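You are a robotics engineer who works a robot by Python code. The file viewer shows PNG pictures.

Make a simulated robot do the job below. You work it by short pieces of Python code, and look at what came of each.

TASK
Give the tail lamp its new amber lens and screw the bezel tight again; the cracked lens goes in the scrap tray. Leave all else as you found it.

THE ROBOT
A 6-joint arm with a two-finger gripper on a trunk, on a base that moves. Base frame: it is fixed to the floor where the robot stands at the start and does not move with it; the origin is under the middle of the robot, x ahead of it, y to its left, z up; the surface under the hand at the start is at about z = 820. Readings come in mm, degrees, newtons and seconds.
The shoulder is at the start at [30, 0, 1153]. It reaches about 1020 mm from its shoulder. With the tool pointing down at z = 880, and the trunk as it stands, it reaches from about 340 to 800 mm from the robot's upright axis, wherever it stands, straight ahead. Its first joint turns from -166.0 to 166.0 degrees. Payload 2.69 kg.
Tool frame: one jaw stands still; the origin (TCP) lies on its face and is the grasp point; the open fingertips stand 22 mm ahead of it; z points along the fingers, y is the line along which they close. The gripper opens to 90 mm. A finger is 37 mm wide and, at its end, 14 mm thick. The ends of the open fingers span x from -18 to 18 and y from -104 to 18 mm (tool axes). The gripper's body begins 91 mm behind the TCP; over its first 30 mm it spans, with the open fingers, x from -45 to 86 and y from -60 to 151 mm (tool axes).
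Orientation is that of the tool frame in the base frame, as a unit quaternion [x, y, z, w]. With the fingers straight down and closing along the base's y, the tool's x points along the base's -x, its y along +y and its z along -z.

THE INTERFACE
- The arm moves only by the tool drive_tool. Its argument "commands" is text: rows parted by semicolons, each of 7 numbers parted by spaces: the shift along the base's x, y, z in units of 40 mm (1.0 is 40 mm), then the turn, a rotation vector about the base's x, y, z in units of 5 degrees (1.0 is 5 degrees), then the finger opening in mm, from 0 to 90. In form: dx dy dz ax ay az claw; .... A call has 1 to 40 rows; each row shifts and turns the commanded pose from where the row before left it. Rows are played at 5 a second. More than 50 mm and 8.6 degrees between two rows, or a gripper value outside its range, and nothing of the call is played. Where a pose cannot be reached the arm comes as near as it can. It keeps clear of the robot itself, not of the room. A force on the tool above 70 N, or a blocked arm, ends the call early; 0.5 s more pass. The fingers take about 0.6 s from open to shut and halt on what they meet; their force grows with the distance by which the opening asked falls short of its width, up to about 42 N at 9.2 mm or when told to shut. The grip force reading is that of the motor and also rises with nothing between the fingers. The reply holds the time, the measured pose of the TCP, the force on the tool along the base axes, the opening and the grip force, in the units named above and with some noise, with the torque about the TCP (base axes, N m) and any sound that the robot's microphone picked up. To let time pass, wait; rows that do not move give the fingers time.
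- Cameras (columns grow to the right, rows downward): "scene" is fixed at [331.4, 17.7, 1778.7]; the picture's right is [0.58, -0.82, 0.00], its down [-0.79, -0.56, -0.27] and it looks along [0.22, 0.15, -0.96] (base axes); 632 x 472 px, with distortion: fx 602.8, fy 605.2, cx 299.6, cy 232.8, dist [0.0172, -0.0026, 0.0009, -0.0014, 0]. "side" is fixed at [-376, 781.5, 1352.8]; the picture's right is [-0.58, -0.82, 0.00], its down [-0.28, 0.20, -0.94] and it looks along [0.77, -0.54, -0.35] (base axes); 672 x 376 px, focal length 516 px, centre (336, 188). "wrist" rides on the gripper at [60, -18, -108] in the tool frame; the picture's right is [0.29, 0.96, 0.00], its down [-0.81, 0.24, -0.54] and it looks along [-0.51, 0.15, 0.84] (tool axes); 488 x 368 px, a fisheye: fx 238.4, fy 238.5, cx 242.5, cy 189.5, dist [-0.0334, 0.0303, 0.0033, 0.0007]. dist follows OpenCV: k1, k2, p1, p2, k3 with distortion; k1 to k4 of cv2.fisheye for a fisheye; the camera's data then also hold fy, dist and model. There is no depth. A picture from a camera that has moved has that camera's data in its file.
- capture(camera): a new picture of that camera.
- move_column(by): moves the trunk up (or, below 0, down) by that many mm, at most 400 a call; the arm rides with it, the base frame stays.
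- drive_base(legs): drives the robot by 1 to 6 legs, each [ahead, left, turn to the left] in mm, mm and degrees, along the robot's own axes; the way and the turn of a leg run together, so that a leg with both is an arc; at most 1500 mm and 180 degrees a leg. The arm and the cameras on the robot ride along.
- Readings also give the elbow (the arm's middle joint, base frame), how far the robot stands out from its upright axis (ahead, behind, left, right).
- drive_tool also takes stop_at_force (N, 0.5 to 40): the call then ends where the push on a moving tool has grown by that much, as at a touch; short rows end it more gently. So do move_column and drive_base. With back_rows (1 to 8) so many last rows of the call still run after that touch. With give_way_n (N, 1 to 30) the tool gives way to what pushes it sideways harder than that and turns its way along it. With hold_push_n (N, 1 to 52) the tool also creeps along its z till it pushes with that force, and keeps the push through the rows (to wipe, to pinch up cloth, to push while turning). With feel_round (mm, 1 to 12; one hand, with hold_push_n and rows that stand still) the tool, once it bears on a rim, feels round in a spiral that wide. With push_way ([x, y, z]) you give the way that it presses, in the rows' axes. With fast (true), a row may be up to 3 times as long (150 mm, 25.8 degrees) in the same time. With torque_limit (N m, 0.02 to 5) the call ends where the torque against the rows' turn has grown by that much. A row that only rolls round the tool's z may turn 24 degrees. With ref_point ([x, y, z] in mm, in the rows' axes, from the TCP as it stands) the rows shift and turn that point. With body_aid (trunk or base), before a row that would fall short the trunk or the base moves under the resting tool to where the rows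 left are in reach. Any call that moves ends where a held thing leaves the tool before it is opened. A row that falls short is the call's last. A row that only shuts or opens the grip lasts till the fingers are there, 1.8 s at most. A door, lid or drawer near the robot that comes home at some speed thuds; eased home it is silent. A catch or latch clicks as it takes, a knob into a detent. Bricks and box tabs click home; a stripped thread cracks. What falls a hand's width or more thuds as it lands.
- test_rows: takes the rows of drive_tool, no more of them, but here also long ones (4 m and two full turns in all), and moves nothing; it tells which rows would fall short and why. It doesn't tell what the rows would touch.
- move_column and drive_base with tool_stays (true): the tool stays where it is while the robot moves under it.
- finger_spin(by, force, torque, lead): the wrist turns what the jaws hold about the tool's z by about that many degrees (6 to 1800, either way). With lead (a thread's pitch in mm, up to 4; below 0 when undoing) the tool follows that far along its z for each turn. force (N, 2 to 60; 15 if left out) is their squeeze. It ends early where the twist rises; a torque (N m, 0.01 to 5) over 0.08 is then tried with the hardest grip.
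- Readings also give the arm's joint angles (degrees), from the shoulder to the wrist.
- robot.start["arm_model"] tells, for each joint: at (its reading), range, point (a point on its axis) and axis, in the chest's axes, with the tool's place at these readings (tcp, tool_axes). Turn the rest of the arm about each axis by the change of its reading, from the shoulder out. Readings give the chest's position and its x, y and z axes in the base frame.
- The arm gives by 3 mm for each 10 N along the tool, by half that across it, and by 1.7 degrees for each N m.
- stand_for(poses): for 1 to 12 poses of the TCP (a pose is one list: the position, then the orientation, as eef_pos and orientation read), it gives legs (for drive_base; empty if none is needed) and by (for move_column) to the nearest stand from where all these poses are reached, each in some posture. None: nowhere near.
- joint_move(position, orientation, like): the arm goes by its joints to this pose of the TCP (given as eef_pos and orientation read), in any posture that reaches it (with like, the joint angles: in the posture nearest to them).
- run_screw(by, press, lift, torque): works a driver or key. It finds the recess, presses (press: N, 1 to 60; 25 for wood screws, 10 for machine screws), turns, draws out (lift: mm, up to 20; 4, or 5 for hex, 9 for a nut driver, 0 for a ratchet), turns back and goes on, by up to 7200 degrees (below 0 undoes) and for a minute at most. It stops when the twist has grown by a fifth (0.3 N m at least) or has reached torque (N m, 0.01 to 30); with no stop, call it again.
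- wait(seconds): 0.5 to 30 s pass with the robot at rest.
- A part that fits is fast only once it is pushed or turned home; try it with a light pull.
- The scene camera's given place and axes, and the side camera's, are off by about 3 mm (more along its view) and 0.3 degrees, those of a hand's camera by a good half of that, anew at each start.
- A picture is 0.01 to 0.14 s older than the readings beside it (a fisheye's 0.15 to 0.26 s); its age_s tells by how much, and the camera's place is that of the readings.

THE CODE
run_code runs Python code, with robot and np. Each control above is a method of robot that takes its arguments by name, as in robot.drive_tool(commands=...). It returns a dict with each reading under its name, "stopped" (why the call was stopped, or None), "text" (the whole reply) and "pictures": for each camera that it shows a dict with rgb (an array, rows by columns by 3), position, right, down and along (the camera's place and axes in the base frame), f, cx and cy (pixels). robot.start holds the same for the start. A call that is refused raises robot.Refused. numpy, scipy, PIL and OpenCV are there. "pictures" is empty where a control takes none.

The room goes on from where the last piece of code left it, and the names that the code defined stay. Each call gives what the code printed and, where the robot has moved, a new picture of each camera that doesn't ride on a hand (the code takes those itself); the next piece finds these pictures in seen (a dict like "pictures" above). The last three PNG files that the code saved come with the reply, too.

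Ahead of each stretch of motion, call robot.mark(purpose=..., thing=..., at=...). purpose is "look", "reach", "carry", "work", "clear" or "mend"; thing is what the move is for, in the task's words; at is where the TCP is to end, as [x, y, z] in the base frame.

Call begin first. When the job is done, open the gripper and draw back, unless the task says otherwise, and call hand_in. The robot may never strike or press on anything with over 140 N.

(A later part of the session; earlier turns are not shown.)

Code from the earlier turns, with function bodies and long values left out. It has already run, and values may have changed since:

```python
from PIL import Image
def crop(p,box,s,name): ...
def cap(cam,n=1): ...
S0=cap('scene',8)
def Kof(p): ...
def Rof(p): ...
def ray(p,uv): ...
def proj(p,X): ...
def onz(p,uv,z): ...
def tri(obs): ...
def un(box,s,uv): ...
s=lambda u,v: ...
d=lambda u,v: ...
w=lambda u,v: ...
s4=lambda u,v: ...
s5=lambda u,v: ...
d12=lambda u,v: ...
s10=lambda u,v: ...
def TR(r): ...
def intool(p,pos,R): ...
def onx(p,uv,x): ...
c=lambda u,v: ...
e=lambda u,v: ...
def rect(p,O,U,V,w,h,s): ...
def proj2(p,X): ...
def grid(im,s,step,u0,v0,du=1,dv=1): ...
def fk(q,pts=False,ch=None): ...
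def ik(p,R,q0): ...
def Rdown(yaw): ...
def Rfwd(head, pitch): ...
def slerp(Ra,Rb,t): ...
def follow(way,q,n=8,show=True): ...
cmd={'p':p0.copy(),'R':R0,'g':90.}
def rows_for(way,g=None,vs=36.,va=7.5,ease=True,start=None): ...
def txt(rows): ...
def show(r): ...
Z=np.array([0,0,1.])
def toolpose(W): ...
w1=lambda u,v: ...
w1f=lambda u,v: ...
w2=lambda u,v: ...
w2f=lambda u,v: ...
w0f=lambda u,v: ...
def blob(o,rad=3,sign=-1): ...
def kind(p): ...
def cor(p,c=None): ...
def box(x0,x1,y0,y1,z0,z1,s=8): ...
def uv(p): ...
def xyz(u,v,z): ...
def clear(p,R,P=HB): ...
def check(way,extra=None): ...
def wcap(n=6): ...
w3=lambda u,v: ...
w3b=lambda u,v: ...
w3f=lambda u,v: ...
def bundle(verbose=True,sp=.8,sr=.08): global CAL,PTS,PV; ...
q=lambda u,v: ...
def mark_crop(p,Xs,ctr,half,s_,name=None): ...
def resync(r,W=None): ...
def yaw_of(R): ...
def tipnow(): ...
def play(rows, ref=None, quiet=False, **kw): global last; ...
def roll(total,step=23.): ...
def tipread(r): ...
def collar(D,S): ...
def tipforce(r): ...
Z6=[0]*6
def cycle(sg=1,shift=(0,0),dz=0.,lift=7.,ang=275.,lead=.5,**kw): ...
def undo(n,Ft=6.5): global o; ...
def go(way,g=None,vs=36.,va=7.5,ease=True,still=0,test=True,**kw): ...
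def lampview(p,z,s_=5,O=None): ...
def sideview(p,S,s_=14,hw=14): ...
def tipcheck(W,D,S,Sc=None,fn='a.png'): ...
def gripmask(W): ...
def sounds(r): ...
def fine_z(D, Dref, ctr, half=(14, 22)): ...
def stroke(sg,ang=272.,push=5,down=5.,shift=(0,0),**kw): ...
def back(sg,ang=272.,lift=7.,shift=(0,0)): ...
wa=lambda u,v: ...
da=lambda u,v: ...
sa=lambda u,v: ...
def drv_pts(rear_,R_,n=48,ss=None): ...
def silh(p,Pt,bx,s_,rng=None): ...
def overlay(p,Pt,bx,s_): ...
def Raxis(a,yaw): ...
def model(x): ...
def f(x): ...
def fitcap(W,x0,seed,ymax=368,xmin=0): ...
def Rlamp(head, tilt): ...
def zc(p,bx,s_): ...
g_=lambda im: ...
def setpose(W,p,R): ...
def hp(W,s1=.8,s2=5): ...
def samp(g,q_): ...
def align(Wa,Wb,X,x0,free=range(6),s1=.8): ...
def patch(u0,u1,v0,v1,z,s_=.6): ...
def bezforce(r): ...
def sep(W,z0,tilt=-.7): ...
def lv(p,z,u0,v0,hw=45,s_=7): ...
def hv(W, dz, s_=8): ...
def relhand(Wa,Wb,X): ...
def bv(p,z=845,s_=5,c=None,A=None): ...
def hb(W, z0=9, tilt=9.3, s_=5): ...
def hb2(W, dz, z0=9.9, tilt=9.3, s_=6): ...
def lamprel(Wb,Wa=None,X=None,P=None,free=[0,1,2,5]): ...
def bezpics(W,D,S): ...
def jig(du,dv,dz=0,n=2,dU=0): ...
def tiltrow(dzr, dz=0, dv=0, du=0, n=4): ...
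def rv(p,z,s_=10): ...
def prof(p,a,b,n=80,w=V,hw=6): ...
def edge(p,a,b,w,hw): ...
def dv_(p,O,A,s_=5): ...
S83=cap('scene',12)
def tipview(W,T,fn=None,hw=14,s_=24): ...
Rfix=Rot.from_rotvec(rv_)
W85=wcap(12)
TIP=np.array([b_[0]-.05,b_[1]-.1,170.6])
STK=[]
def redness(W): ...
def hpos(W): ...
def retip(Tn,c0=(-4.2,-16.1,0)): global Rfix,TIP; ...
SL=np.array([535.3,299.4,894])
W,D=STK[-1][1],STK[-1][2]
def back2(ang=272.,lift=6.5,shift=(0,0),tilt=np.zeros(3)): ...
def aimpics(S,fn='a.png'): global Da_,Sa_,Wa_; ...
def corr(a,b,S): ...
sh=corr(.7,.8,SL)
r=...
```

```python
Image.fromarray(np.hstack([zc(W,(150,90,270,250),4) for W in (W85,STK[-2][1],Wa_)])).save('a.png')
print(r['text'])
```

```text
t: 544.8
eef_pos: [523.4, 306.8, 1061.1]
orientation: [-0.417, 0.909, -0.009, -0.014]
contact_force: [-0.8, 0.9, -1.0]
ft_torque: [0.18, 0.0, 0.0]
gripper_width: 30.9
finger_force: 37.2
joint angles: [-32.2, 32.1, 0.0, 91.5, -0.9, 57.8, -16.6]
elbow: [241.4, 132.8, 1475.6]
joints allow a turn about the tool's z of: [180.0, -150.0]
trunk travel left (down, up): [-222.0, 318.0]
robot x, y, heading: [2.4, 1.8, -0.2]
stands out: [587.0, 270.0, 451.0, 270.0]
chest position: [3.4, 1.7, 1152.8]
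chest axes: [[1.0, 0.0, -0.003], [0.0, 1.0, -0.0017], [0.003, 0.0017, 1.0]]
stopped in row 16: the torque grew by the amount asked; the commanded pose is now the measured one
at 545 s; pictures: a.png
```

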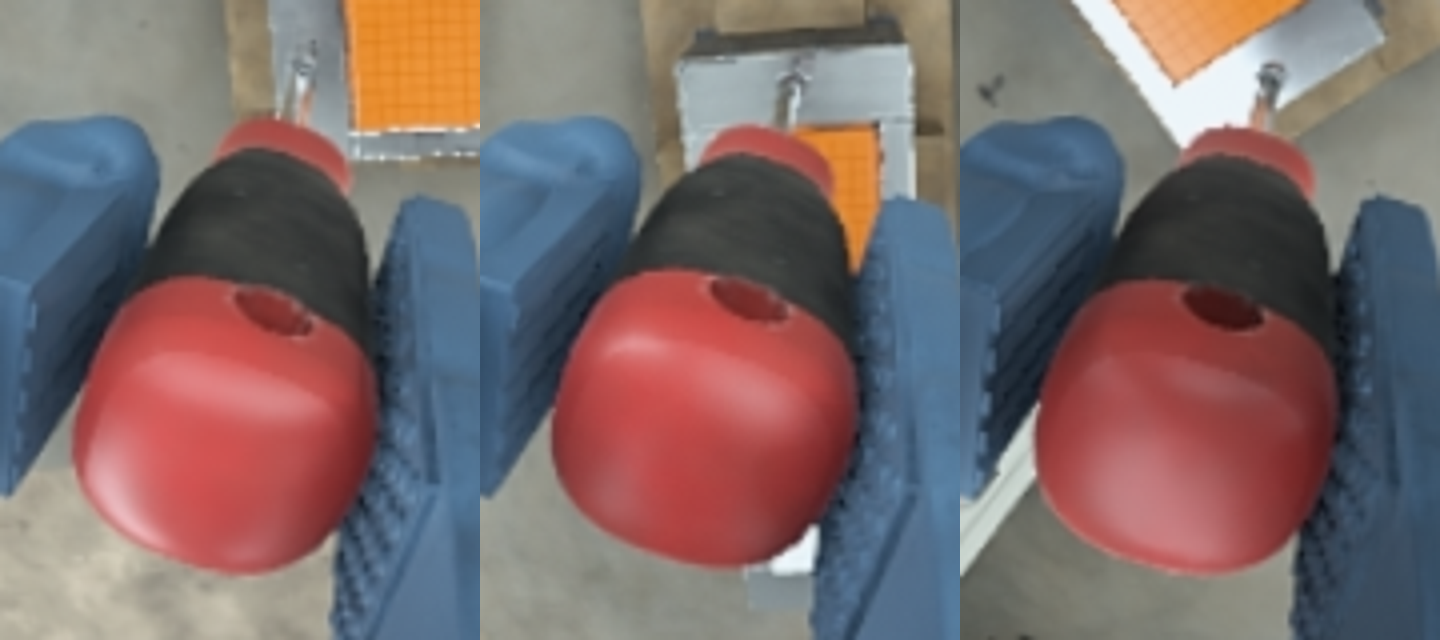

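```python
y0=yaw_of(cmd['R']); print(y0)
r=play([[0,0.5,-1,0,0,0]]+[Z6]*2+[[0,0,0,0,0,-1.6]]*25,hold_push_n=9,torque_limit=.35)
print(yaw_of(cmd['R'])-y0,tipread(r),tipforce(r),sounds(r))
aimpics(SL,'b.png')
Image.fromarray(np.hstack([zc(W,(150,90,270,250),4) for W in (STK[-1][1],Wa_)])).save('a.png')
```

```text
49.34749539189021
t 549.3 pos [ 524.7  310.5 1061.3] dp [-7.49 -2.95  0.68] dR [-0.42 -0.46 25.11] F [1.0, 0.5, -1.5] T [0.03, -0.13, 0.02] g 30.8 36.6 stop stopped in row 14: the torque grew by the amount asked; the commanded pose is now the measured one
    joint angles: [-32.6, 32.6, 0.0, 90.6, -1.2, 58.2, -1.3] | joints allow a turn about the tool's z of: [170.0, -170.0] | stopped in row 14: the torque grew by the amount asked; the commanded pose is now the measured one
STOP stopped in row 14: the torque grew by the amount asked; the commanded pose is now the measured one
-14.837096853531307 [537.4  297.64 891.07] [ 0.87  0.06 -0.4 ] ['stopped in row 14: the torque grew by the amount asked; the commanded pose is now the measured one']
right [ 0.55 -0.84  0.  ] right [-0.47 -0.88  0.  ] right [ 0.81 -0.59  0.  ] [122.22, 123.95, 235.74, 168.44, 243.81] tip cam [537.52 298.19 891.33] cmd [537.4  297.64 891.07]
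at 549 s; pictures: scene, side, b.png, a.png
```

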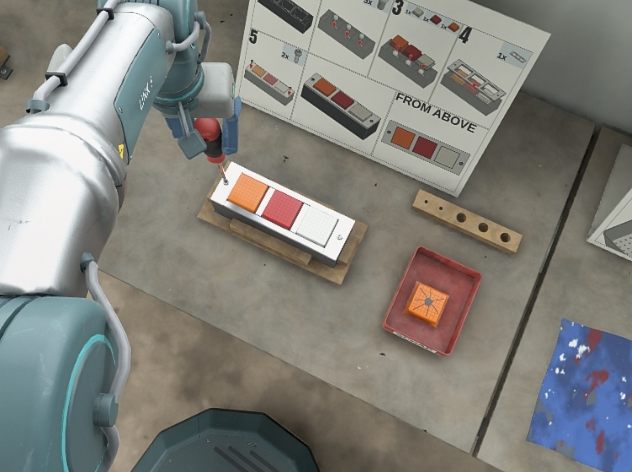

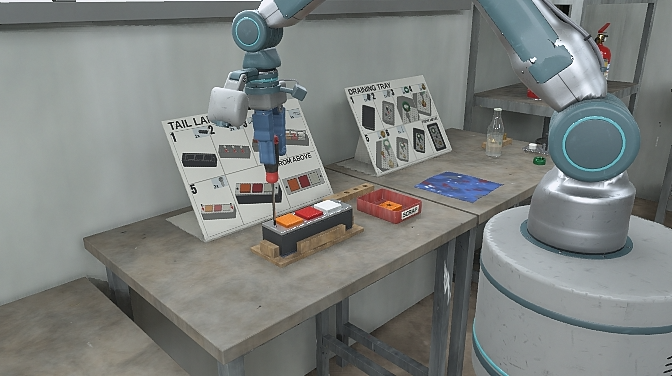

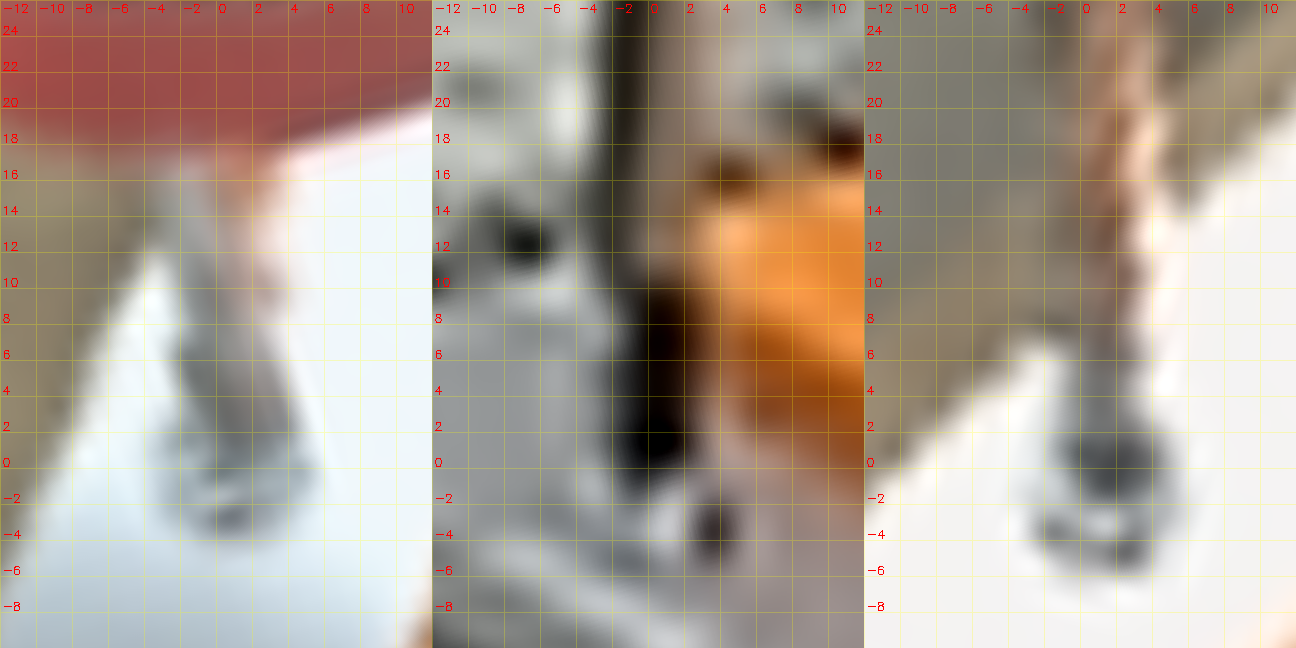

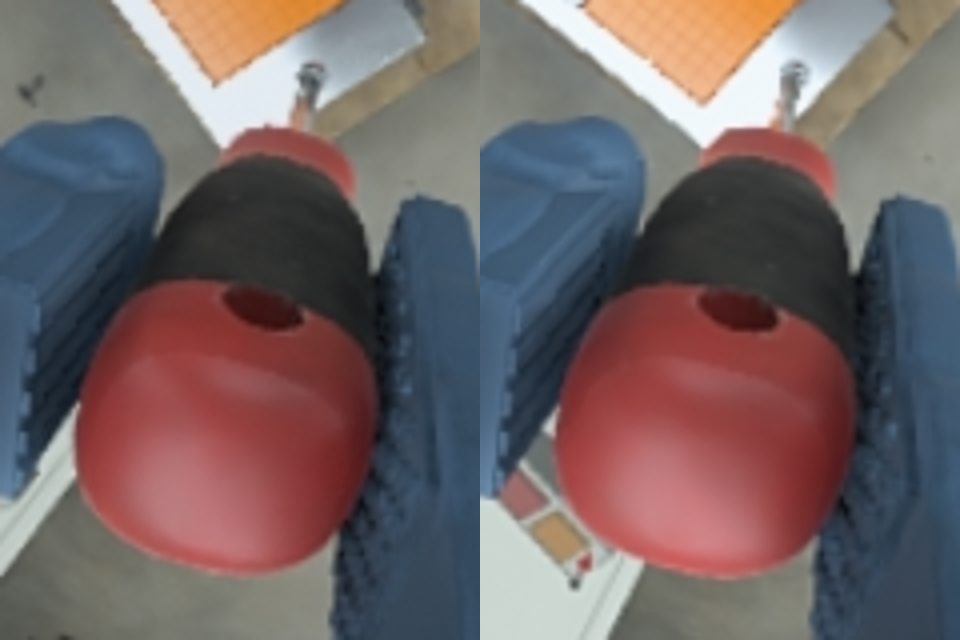

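```python
q_=intool(cor(Wa_),Wa_['tcp'],Wa_['R']); print(onz(q_,(228.25,107.75),168.5))
crop(Wa_,(213,93,243,123),24,'c.png')
Image.fromarray(np.hstack([lv(S0,891,576,7,12,24),lv(S83,893.7,576,7,12,24),lv(Sa_,893.7,576,7,12,24)])).save('a.png')
Image.fromarray(lampview(Sa_,889)).save('b.png')
```

```text
[ -5.99 -14.48 168.5 ]
at 549 s; pictures: c.png, a.png, b.png
```

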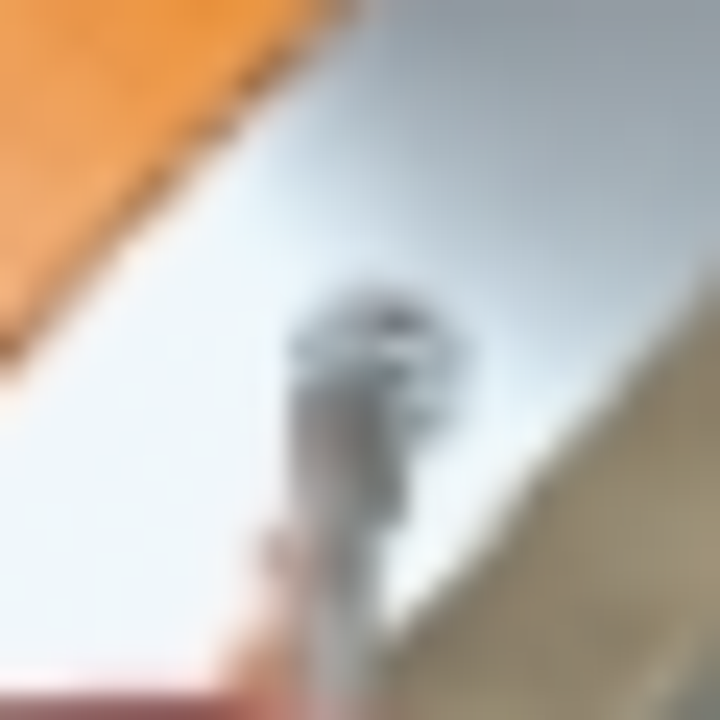

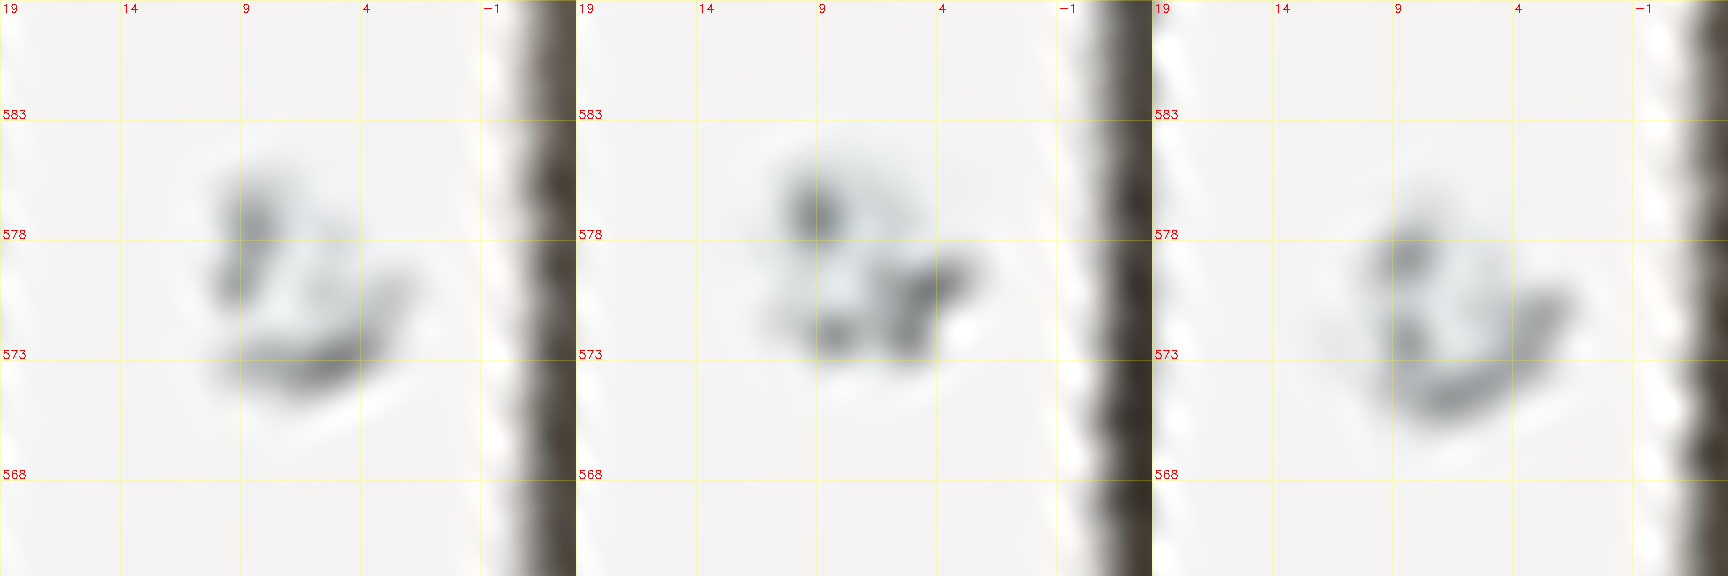

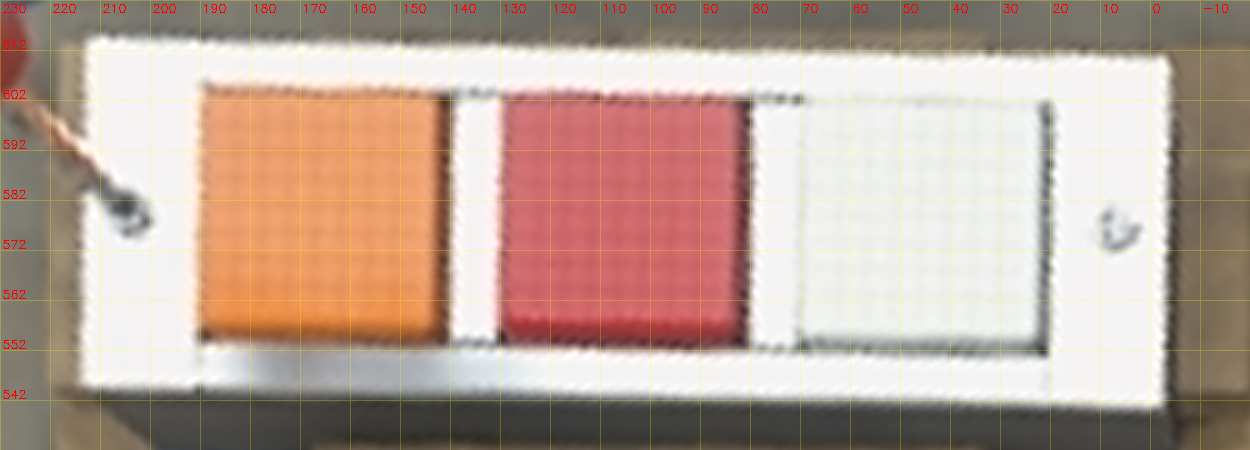

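```python
retip([-6.5,-14.5,170.4],c0=(-4.8,-15.5,0))
SR=xyz(575.0,6.4,895); print(SR)
Rs=Rdown(161)*Rfix; ps=SR+Z*5-Rs.apply(TIP)+np.array([-1,-.5,0])
robot.mark(purpose="carry",thing="screwdriver",at=ps.round().tolist())
t0=tipnow(); R0_=cmd['R']
def at_tip(t,R): return (np.array(t)-R.apply(TIP),R)
way=[at_tip(t0+Z*12,R0_),at_tip(t0*.85+SR*.15+Z*24,slerp(R0_,Rs,.2)),at_tip(t0*.5+SR*.5+Z*26,slerp(R0_,Rs,.55)),at_tip(t0*.05+SR*.95+Z*18,slerp(R0_,Rs,.95)),(ps,Rs)]
held=np.array([TIP*t+np.array([-4,-16,0])*(1-t) for t in np.linspace(0,1,12)])
check(way,held)
r=go(way,va=8.3,still=3)
aimpics(SR)
```

```text
[565.7  103.19 895.  ]
body {'table': 328, 'lamp': 252, 'fix': 295, 'newlens': 315, 'tray': 303, 'block': 324}
fingers {'table': 218, 'lamp': 139, 'fix': 183, 'newlens': 209, 'tray': 206, 'block': 235}
held {'table': 70, 'lamp': -9, 'fix': 35, 'newlens': 98, 'tray': 118, 'block': 148}
[ 525.  311. 1074.] [-32.  33.   0.  89.  -1.  60.  -2.] min|q6| 59.0 q7 -2.0 -2.0
[ 525.  275. 1086.] [-29.  29.   0.  92.  -1.  59. -30.] min|q6| 59.0 q7 -30.0 -5.0
[ 537.  194. 1090.] [-21.  26.   0.  98.  -1.  56. -82.] min|q6| 56.0 q7 -82.0 -36.0
[ 562.   97. 1083.] [ -10.   25.    0.  100.   -0.   54. -144.] min|q6| 54.0 q7 -144.0 -90.0
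[ 564.   86. 1070.] [  -9.   26.    0.  100.    0.   53. -152.] min|q6| 53.0 q7 -152.0 -145.0
t 553.8 pos [ 564.9   84.5 1069.4] dp [ 0.71 -1.97 -0.97] dR [-0.24 -0.03 -0.11] F [-1.1, -0.9, -1.7] T [-0.01, 0.0, 0.01] g 30.8 36.7 stop None
    mean force: [-0.02, -0.19, -0.97] | joint angles: [-9.2, 25.6, 0.0, 101.1, -0.3, 52.3, -151.6] | joints allow a turn about the tool's z of: [320.0, -20.0]
right [ 0.34  0.94 -0.  ] right [-0.59 -0.81  0.  ] right [ 0.35 -0.94  0.  ] [121.86, 124.23, 233.24, 167.09, 243.83] tip cam [567.4  100.25 899.18] cmd [564.7  102.69 900.  ]
at 554 s; pictures: scene, side, a.png
```

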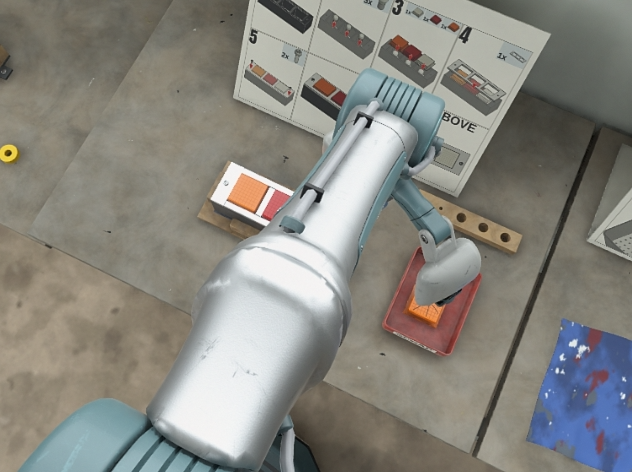

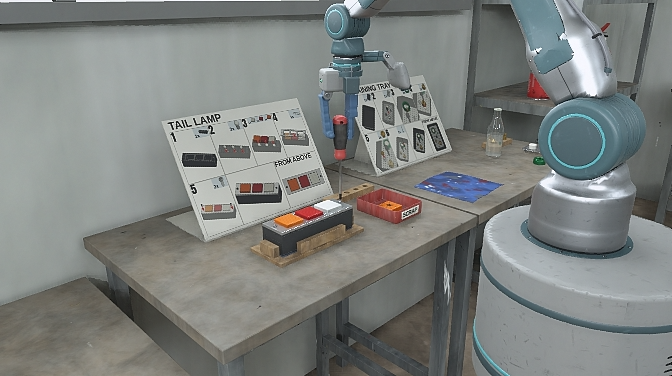

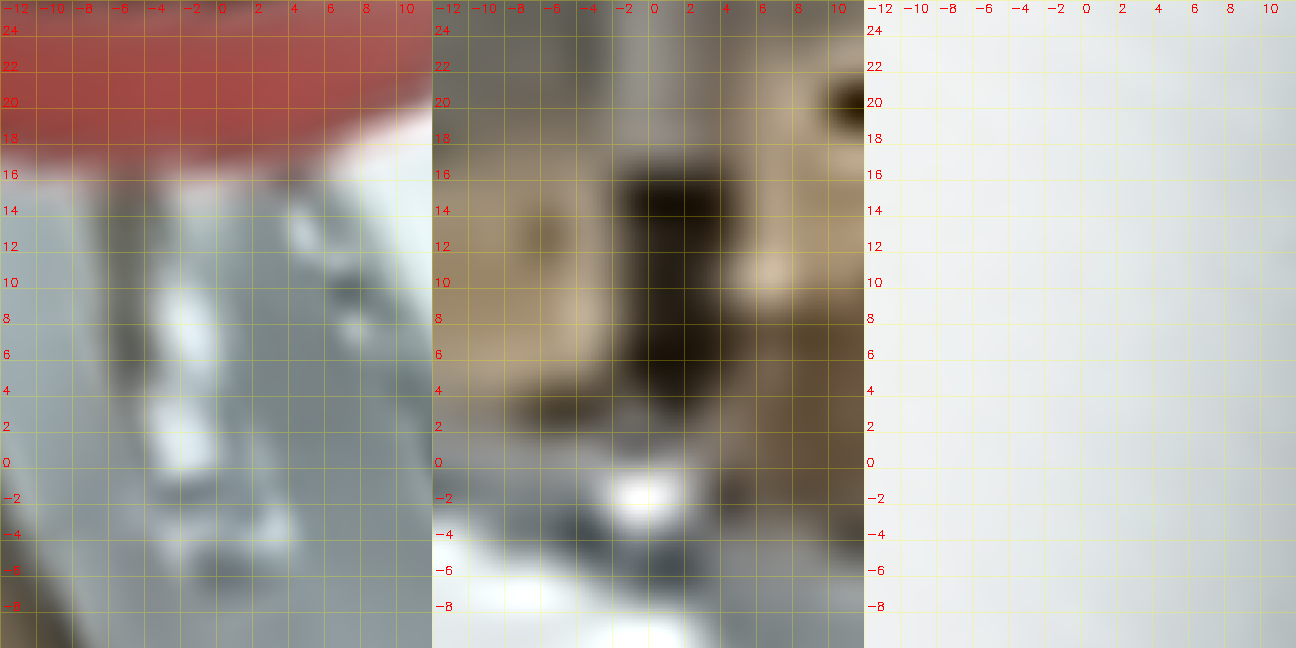

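```python
robot.mark(purpose="work",thing="right bezel screw",at=(cmd['p']-Z*9).round().tolist())
r=play([[.2,2.3,-1.5,0,0,0]]+[Z6]*3)
aimpics(SR)
```

```text
t 554.6 pos [ 566.4   88.4 1068.4] dp [ 2.01 -0.37 -0.47] dR [-0.24 -0.03 -0.11] F [0.5, -0.8, -1.4] T [0.01, 0.01, 0.01] g 30.8 36.8 stop None
    mean force: [0.36, 0.26, -0.67] | joint angles: [-9.4, 25.8, 0.0, 101.0, -0.3, 52.2, -151.3] | joints allow a turn about the tool's z of: [320.0, -20.0]
right [ 0.31  0.95 -0.  ] right [-0.59 -0.81  0.  ] right [ 0.35 -0.94  0.  ] [122.01, 124.18, 233.24, 167.11, 243.83] tip cam [567.31 103.13 898.  ] cmd [564.9  104.99 898.5 ]
at 555 s; pictures: scene, side, a.png
```

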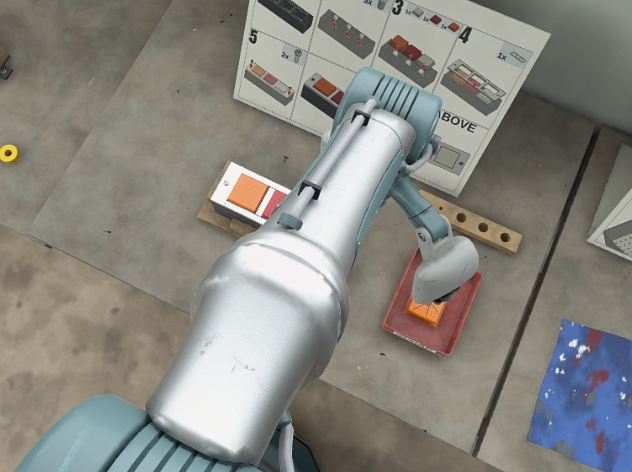

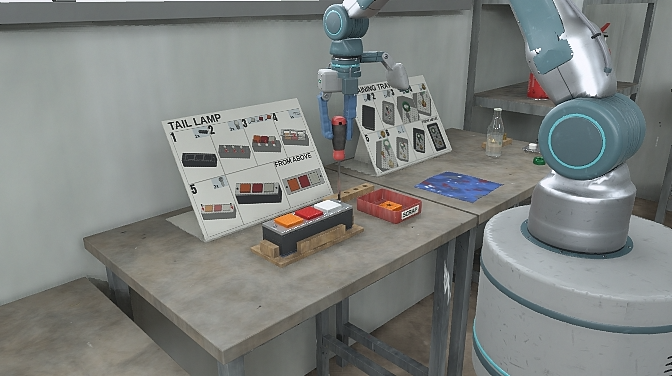

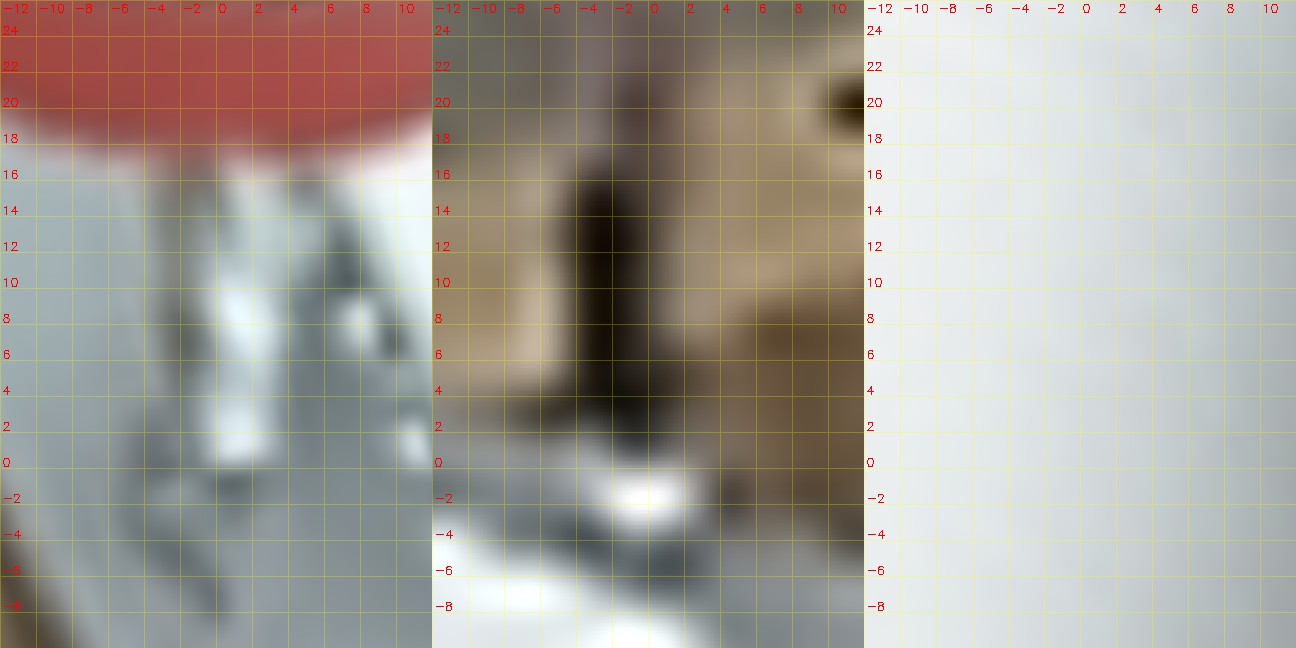

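```python
STK=[]
r,dz=stroke(-1,268,push=5,down=4.5,shift=(-.3,-.7),torque_limit=.25)
print(r['stopped'],r['joint angles']); aimpics(SR,'b.png')
if not r['stopped']:
    r=back2(270); aimpics(SR)
```

```text
t 562.4 tip [567.35 105.14 893.79] F [ 1.07 -0.47  5.59] Tz -0.01 rise -0.0 grip [ 31. 101.  50. 113.] 30.8 []
None [-10.2, 28.6, 0.0, 97.1, 1.2, 53.7, 116.9]
right [-0.96  0.28  0.  ] right [-0.59 -0.81  0.  ] right [ 0.35 -0.94  0.  ] [121.14, 124.29, 233.58, 168.24, 243.81] tip cam [566.62 105.48 893.9 ] cmd [564.6  104.29 893.82]
right [ 0.28  0.96 -0.  ] right [-0.59 -0.81  0.  ] right [ 0.35 -0.94  0.  ] [122.21, 124.48, 233.18, 166.7, 243.8] tip cam [566.49 103.5  900.55] cmd [564.6  104.29 900.32]
at 567 s; pictures: scene, side, b.png, a.png
```

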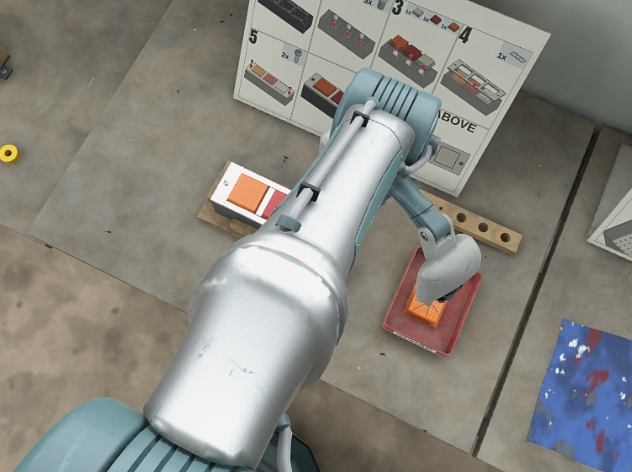

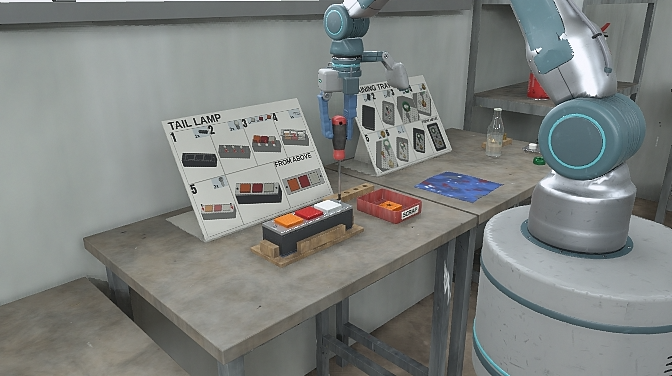

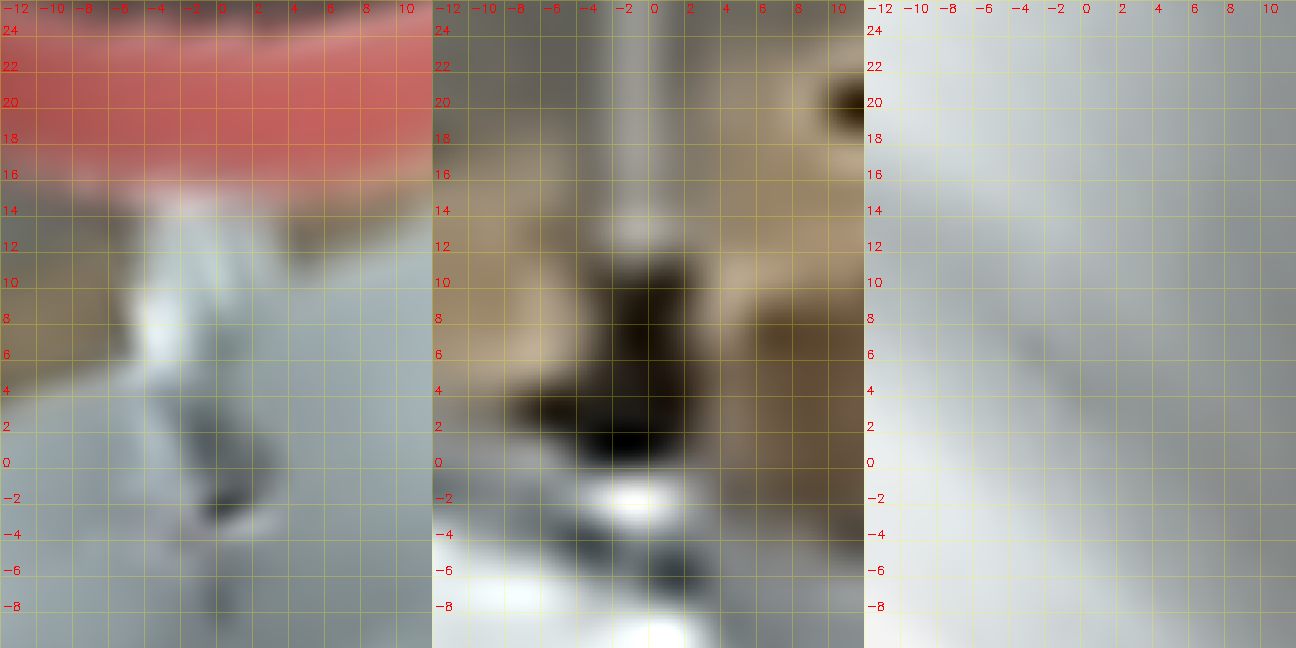

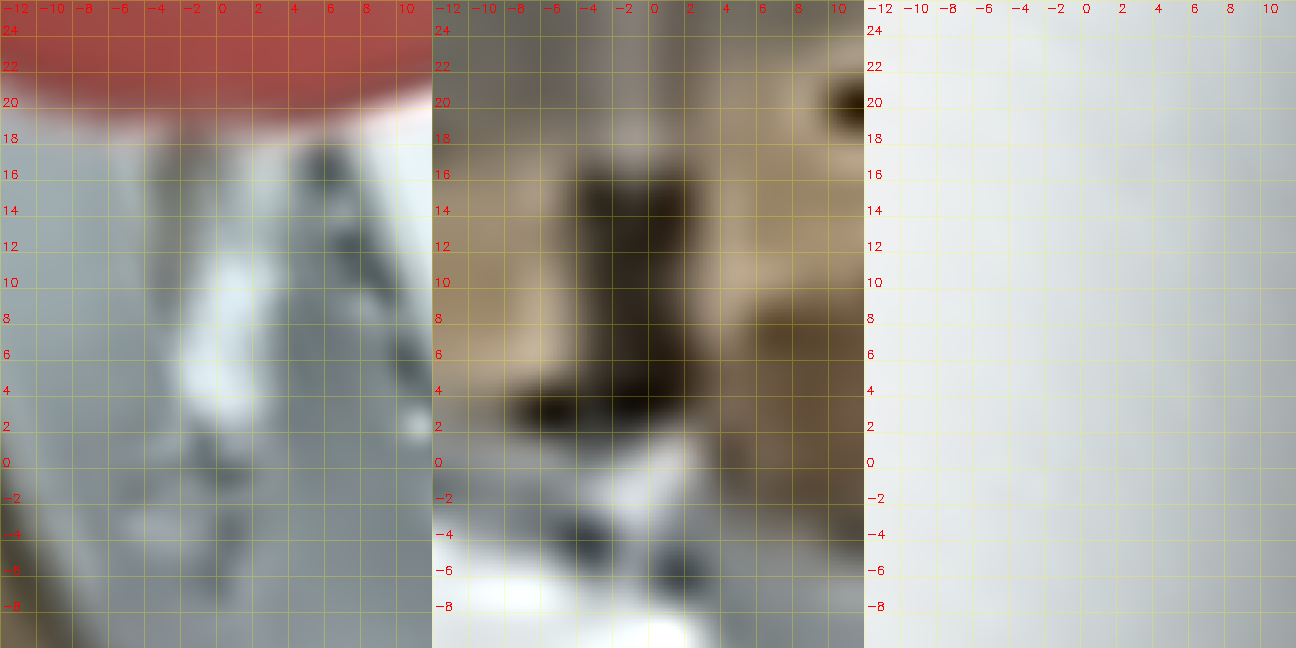

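```python
for i,sh in enumerate([(.6,-.4),(.2,0)]):
    r,dz=stroke(-1,272,push=5,down=6.2,shift=sh,torque_limit=.25)
    aimpics(SR,'b.png')
    if r['stopped']: break
    r=back2(272)
    if dz>.6: break
aimpics(SR)
```

```text
t 574.7 tip [566.14 104.71 893.84] F [0.2  0.1  5.65] Tz 0.0 rise 0.07 grip [ 30.67 101.    50.   114.  ] 30.8 []
right [-0.94  0.35  0.  ] right [-0.59 -0.81  0.  ] right [ 0.35 -0.94  0.  ] [121.36, 124.29, 233.27, 168.32, 243.77] tip cam [565.95 104.19 894.39] cmd [565.2  103.89 893.88]
t 586.8 tip [567.04 104.68 893.64] F [0.09 0.28 5.7 ] Tz 0.02 rise -0.84 grip [ 30. 101.  50. 115.] 30.8 []
right [-0.94  0.33  0.  ] right [-0.59 -0.81  0.  ] right [ 0.35 -0.94  0.  ] [121.4, 124.4, 233.46, 168.27, 243.81] tip cam [567.49 105.18 894.27] cmd [565.4  103.89 893.67]
right [ 0.3   0.95 -0.  ] right [-0.59 -0.81  0.  ] right [ 0.35 -0.94  0.  ] [122.17, 124.54, 233.09, 166.66, 243.71] tip cam [566.87 101.98 899.02] cmd [565.4  103.89 900.17]
at 591 s; pictures: scene, side, b.png, a.png
```

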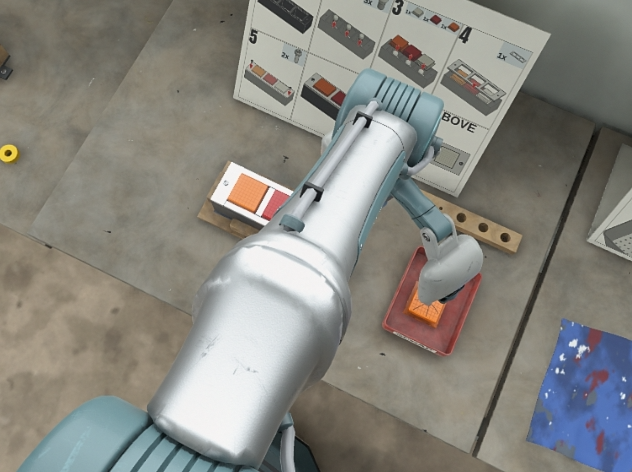

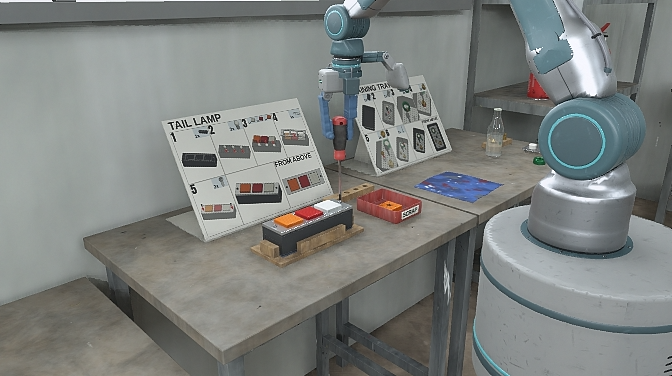

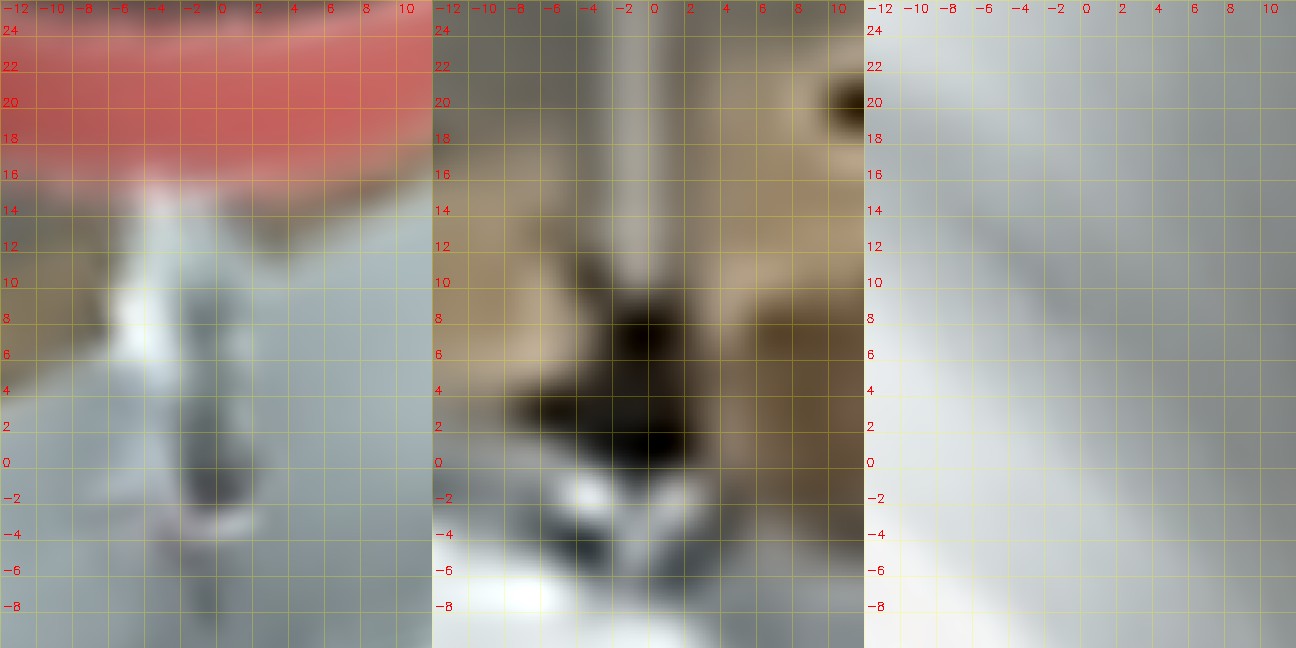

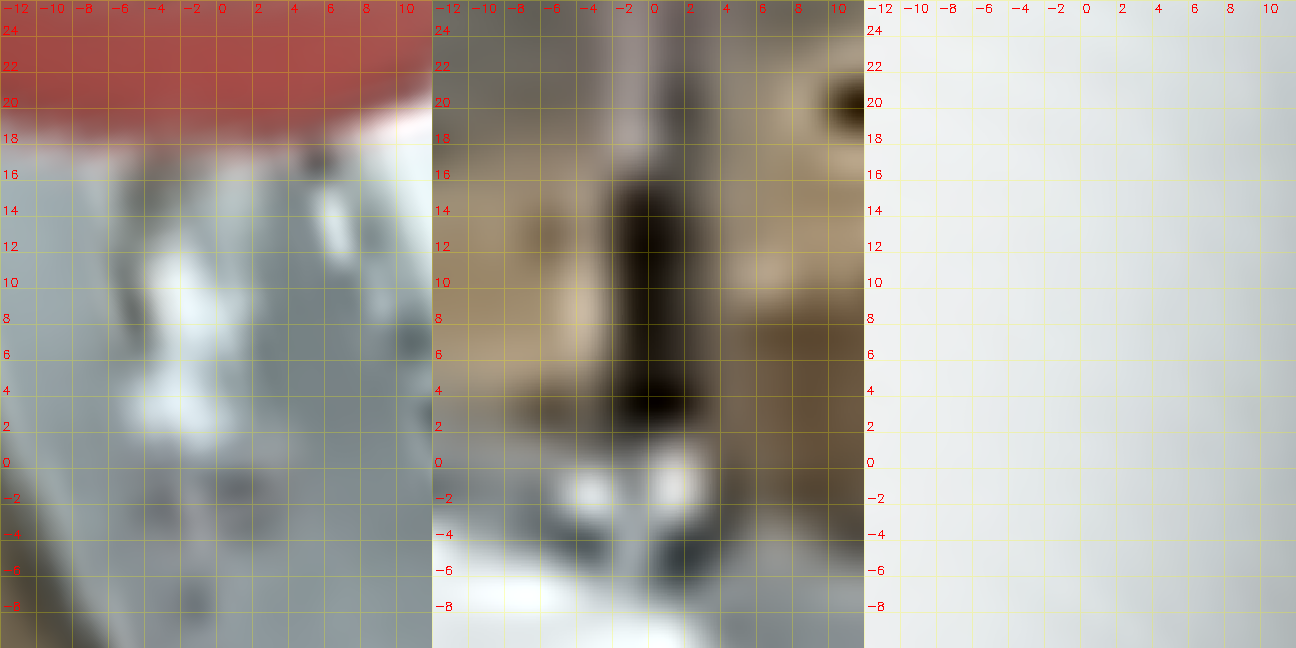

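```python
for i,sh in enumerate([(.2,.8),(0,0)]):
    r,dz=stroke(-1,272,push=6,down=6.5,shift=sh,torque_limit=.25)
    aimpics(SR,'b.png')
    if r['stopped']: break
    r=back2(272)
    if dz>0: break
aimpics(SR)
```

```text
t 599.0 tip [567.32 104.61 891.14] F [0.5  0.16 5.73] Tz -0.04 rise -1.08 grip [ 30. 101.  50. 115.] 30.8 []
right [-0.93  0.37  0.  ] right [-0.59 -0.81  0.  ] right [ 0.35 -0.94  0.  ] [121.49, 124.5, 233.42, 168.23, 243.7] tip cam [568.23 104.39 891.63] cmd [565.6  104.69 891.17]
t 611.3 tip [565.47 104.74 891.04] F [0.53 0.57 6.66] Tz -0.02 rise -2.28 grip [ 30. 101.  50. 116.] 30.8 []
right [-0.95  0.32  0.  ] right [-0.59 -0.81  0.  ] right [ 0.35 -0.94  0.  ] [121.58, 124.53, 233.48, 168.26, 243.64] tip cam [565.27 104.17 891.23] cmd [565.6  104.69 891.07]
right [ 0.27  0.96 -0.  ] right [-0.59 -0.81  0.  ] right [ 0.35 -0.94  0.  ] [122.24, 124.71, 233.1, 166.65, 243.6] tip cam [567.   102.8  896.66] cmd [565.6  104.69 897.57]
at 616 s; pictures: scene, side, b.png, a.png
```

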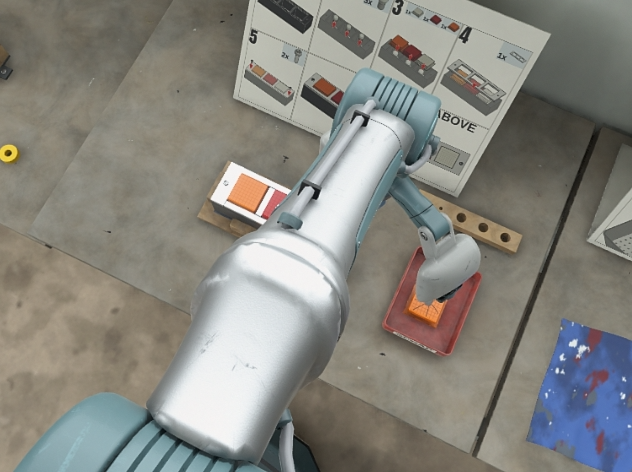

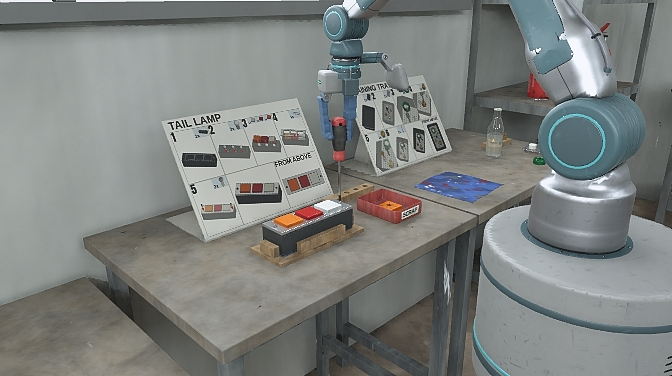

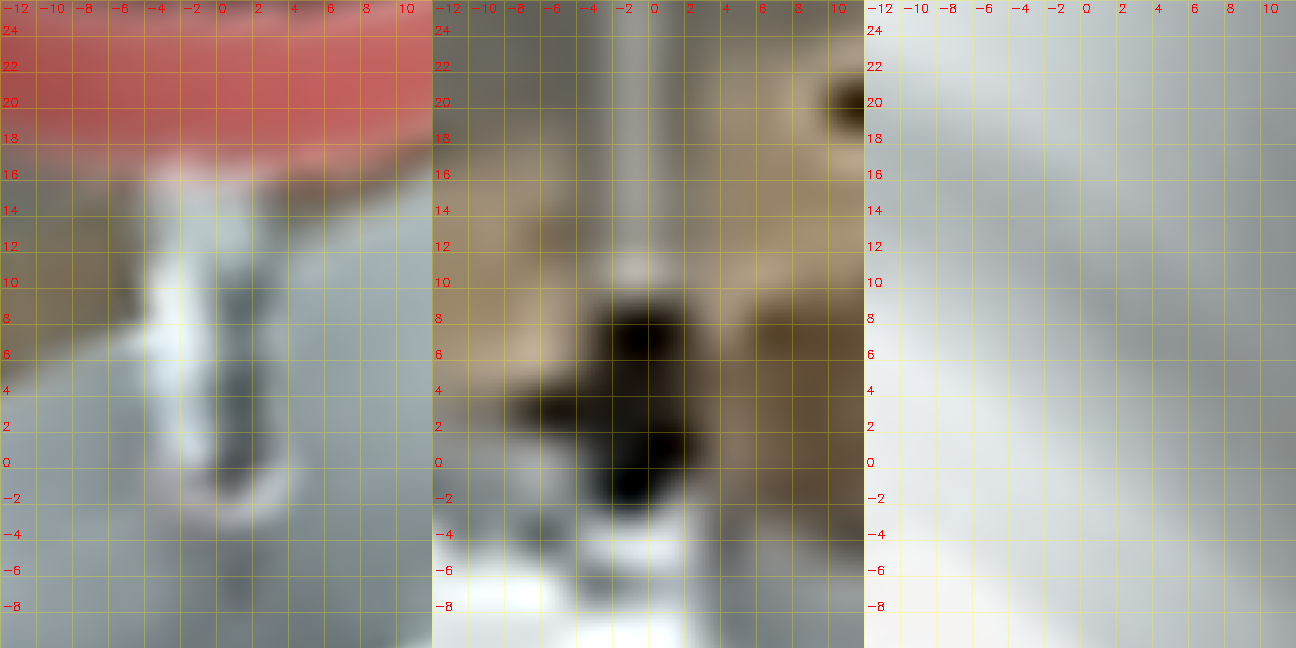

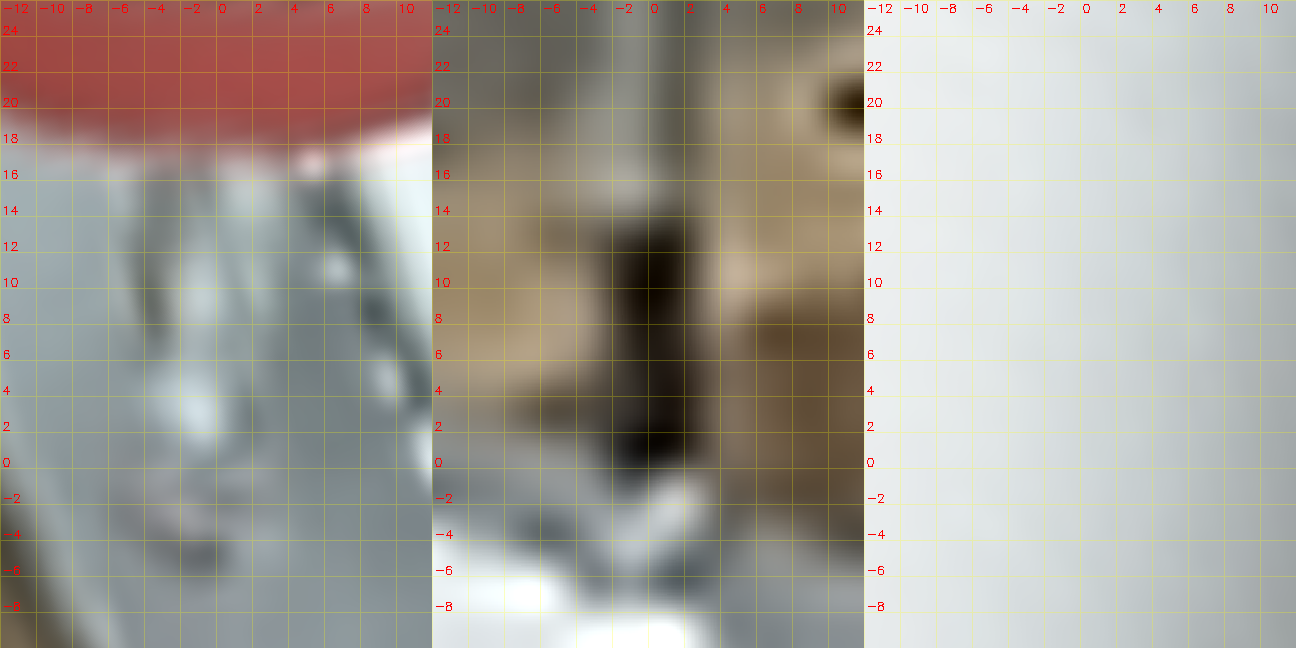

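```python
r,dz=stroke(-1,272,push=7,down=6.5,shift=(.3,.5),torque_limit=.25)
aimpics(SR,'b.png'); y0=yaw_of(cmd['R']); print(y0)
if r['stopped'] and 'torque' in r['stopped']:
    r=play([[0,0,-1,0,0,0]]+[Z6]*2+[[0,0,0,0,0,-1.6]]*25,hold_push_n=9,torque_limit=.35)
    print(yaw_of(cmd['R'])-y0,tipread(r),tipforce(r),sounds(r))
    aimpics(SR)
    Image.fromarray(np.hstack([zc(W,(150,90,270,250),4) for W in (STK[-2][1],STK[-1][1],Wa_)])).save('c.png')
```

```text
STOP stopped in row 24: the torque grew by the amount asked; the commanded pose is now the measured one
t 622.1 tip [564.36 103.6  890.92] F [ 0.42 -0.23  1.8 ] Tz 0.05 rise -29.11 grip [ 30. 102.  50. 112.] 30.8 ['stopped in row 24: the torque grew by the amount asked; the commanded pose is now the measured one']
right [-0.44 -0.9   0.  ] right [-0.59 -0.81  0.  ] right [ 0.35 -0.94  0.  ] [122.28, 124.67, 234.94, 167.94, 244.11] tip cam [564.59 103.17 891.17] cmd [564.36 103.6  891.  ]
-25.838537673764325
t 626.1 pos [ 574.6  119.4 1060.4] dp [-2.87  5.44  0.08] dR [-0.26  0.39 26.22] F [-0.4, -0.2, -0.6] T [0.02, -0.03, 0.01] g 30.8 36.6 stop stopped in row 13: the torque grew by the amount asked; the commanded pose is now the measured one
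    joint angles: [-12.4, 28.9, 0.0, 97.0, 0.2, 55.3, 51.9] | joints allow a turn about the tool's z of: [120.0, -220.0] | stopped in row 13: the torque grew by the amount asked; the commanded pose is now the measured one
STOP stopped in row 13: the torque grew by the amount asked; the commanded pose is now the measured one
-13.805856304710705 [565.42 103.09 890.48] [0.15 0.06 0.5 ] ['stopped in row 13: the torque grew by the amount asked; the commanded pose is now the measured one']
right [-0.66 -0.75  0.  ] right [-0.59 -0.81  0.  ] right [ 0.35 -0.94  0.  ] [122.27, 124.63, 235.65, 168.32, 244.01] tip cam [564.37 102.85 890.75] cmd [565.42 103.09 890.48]
at 626 s; pictures: scene, side, b.png, a.png, c.png
```

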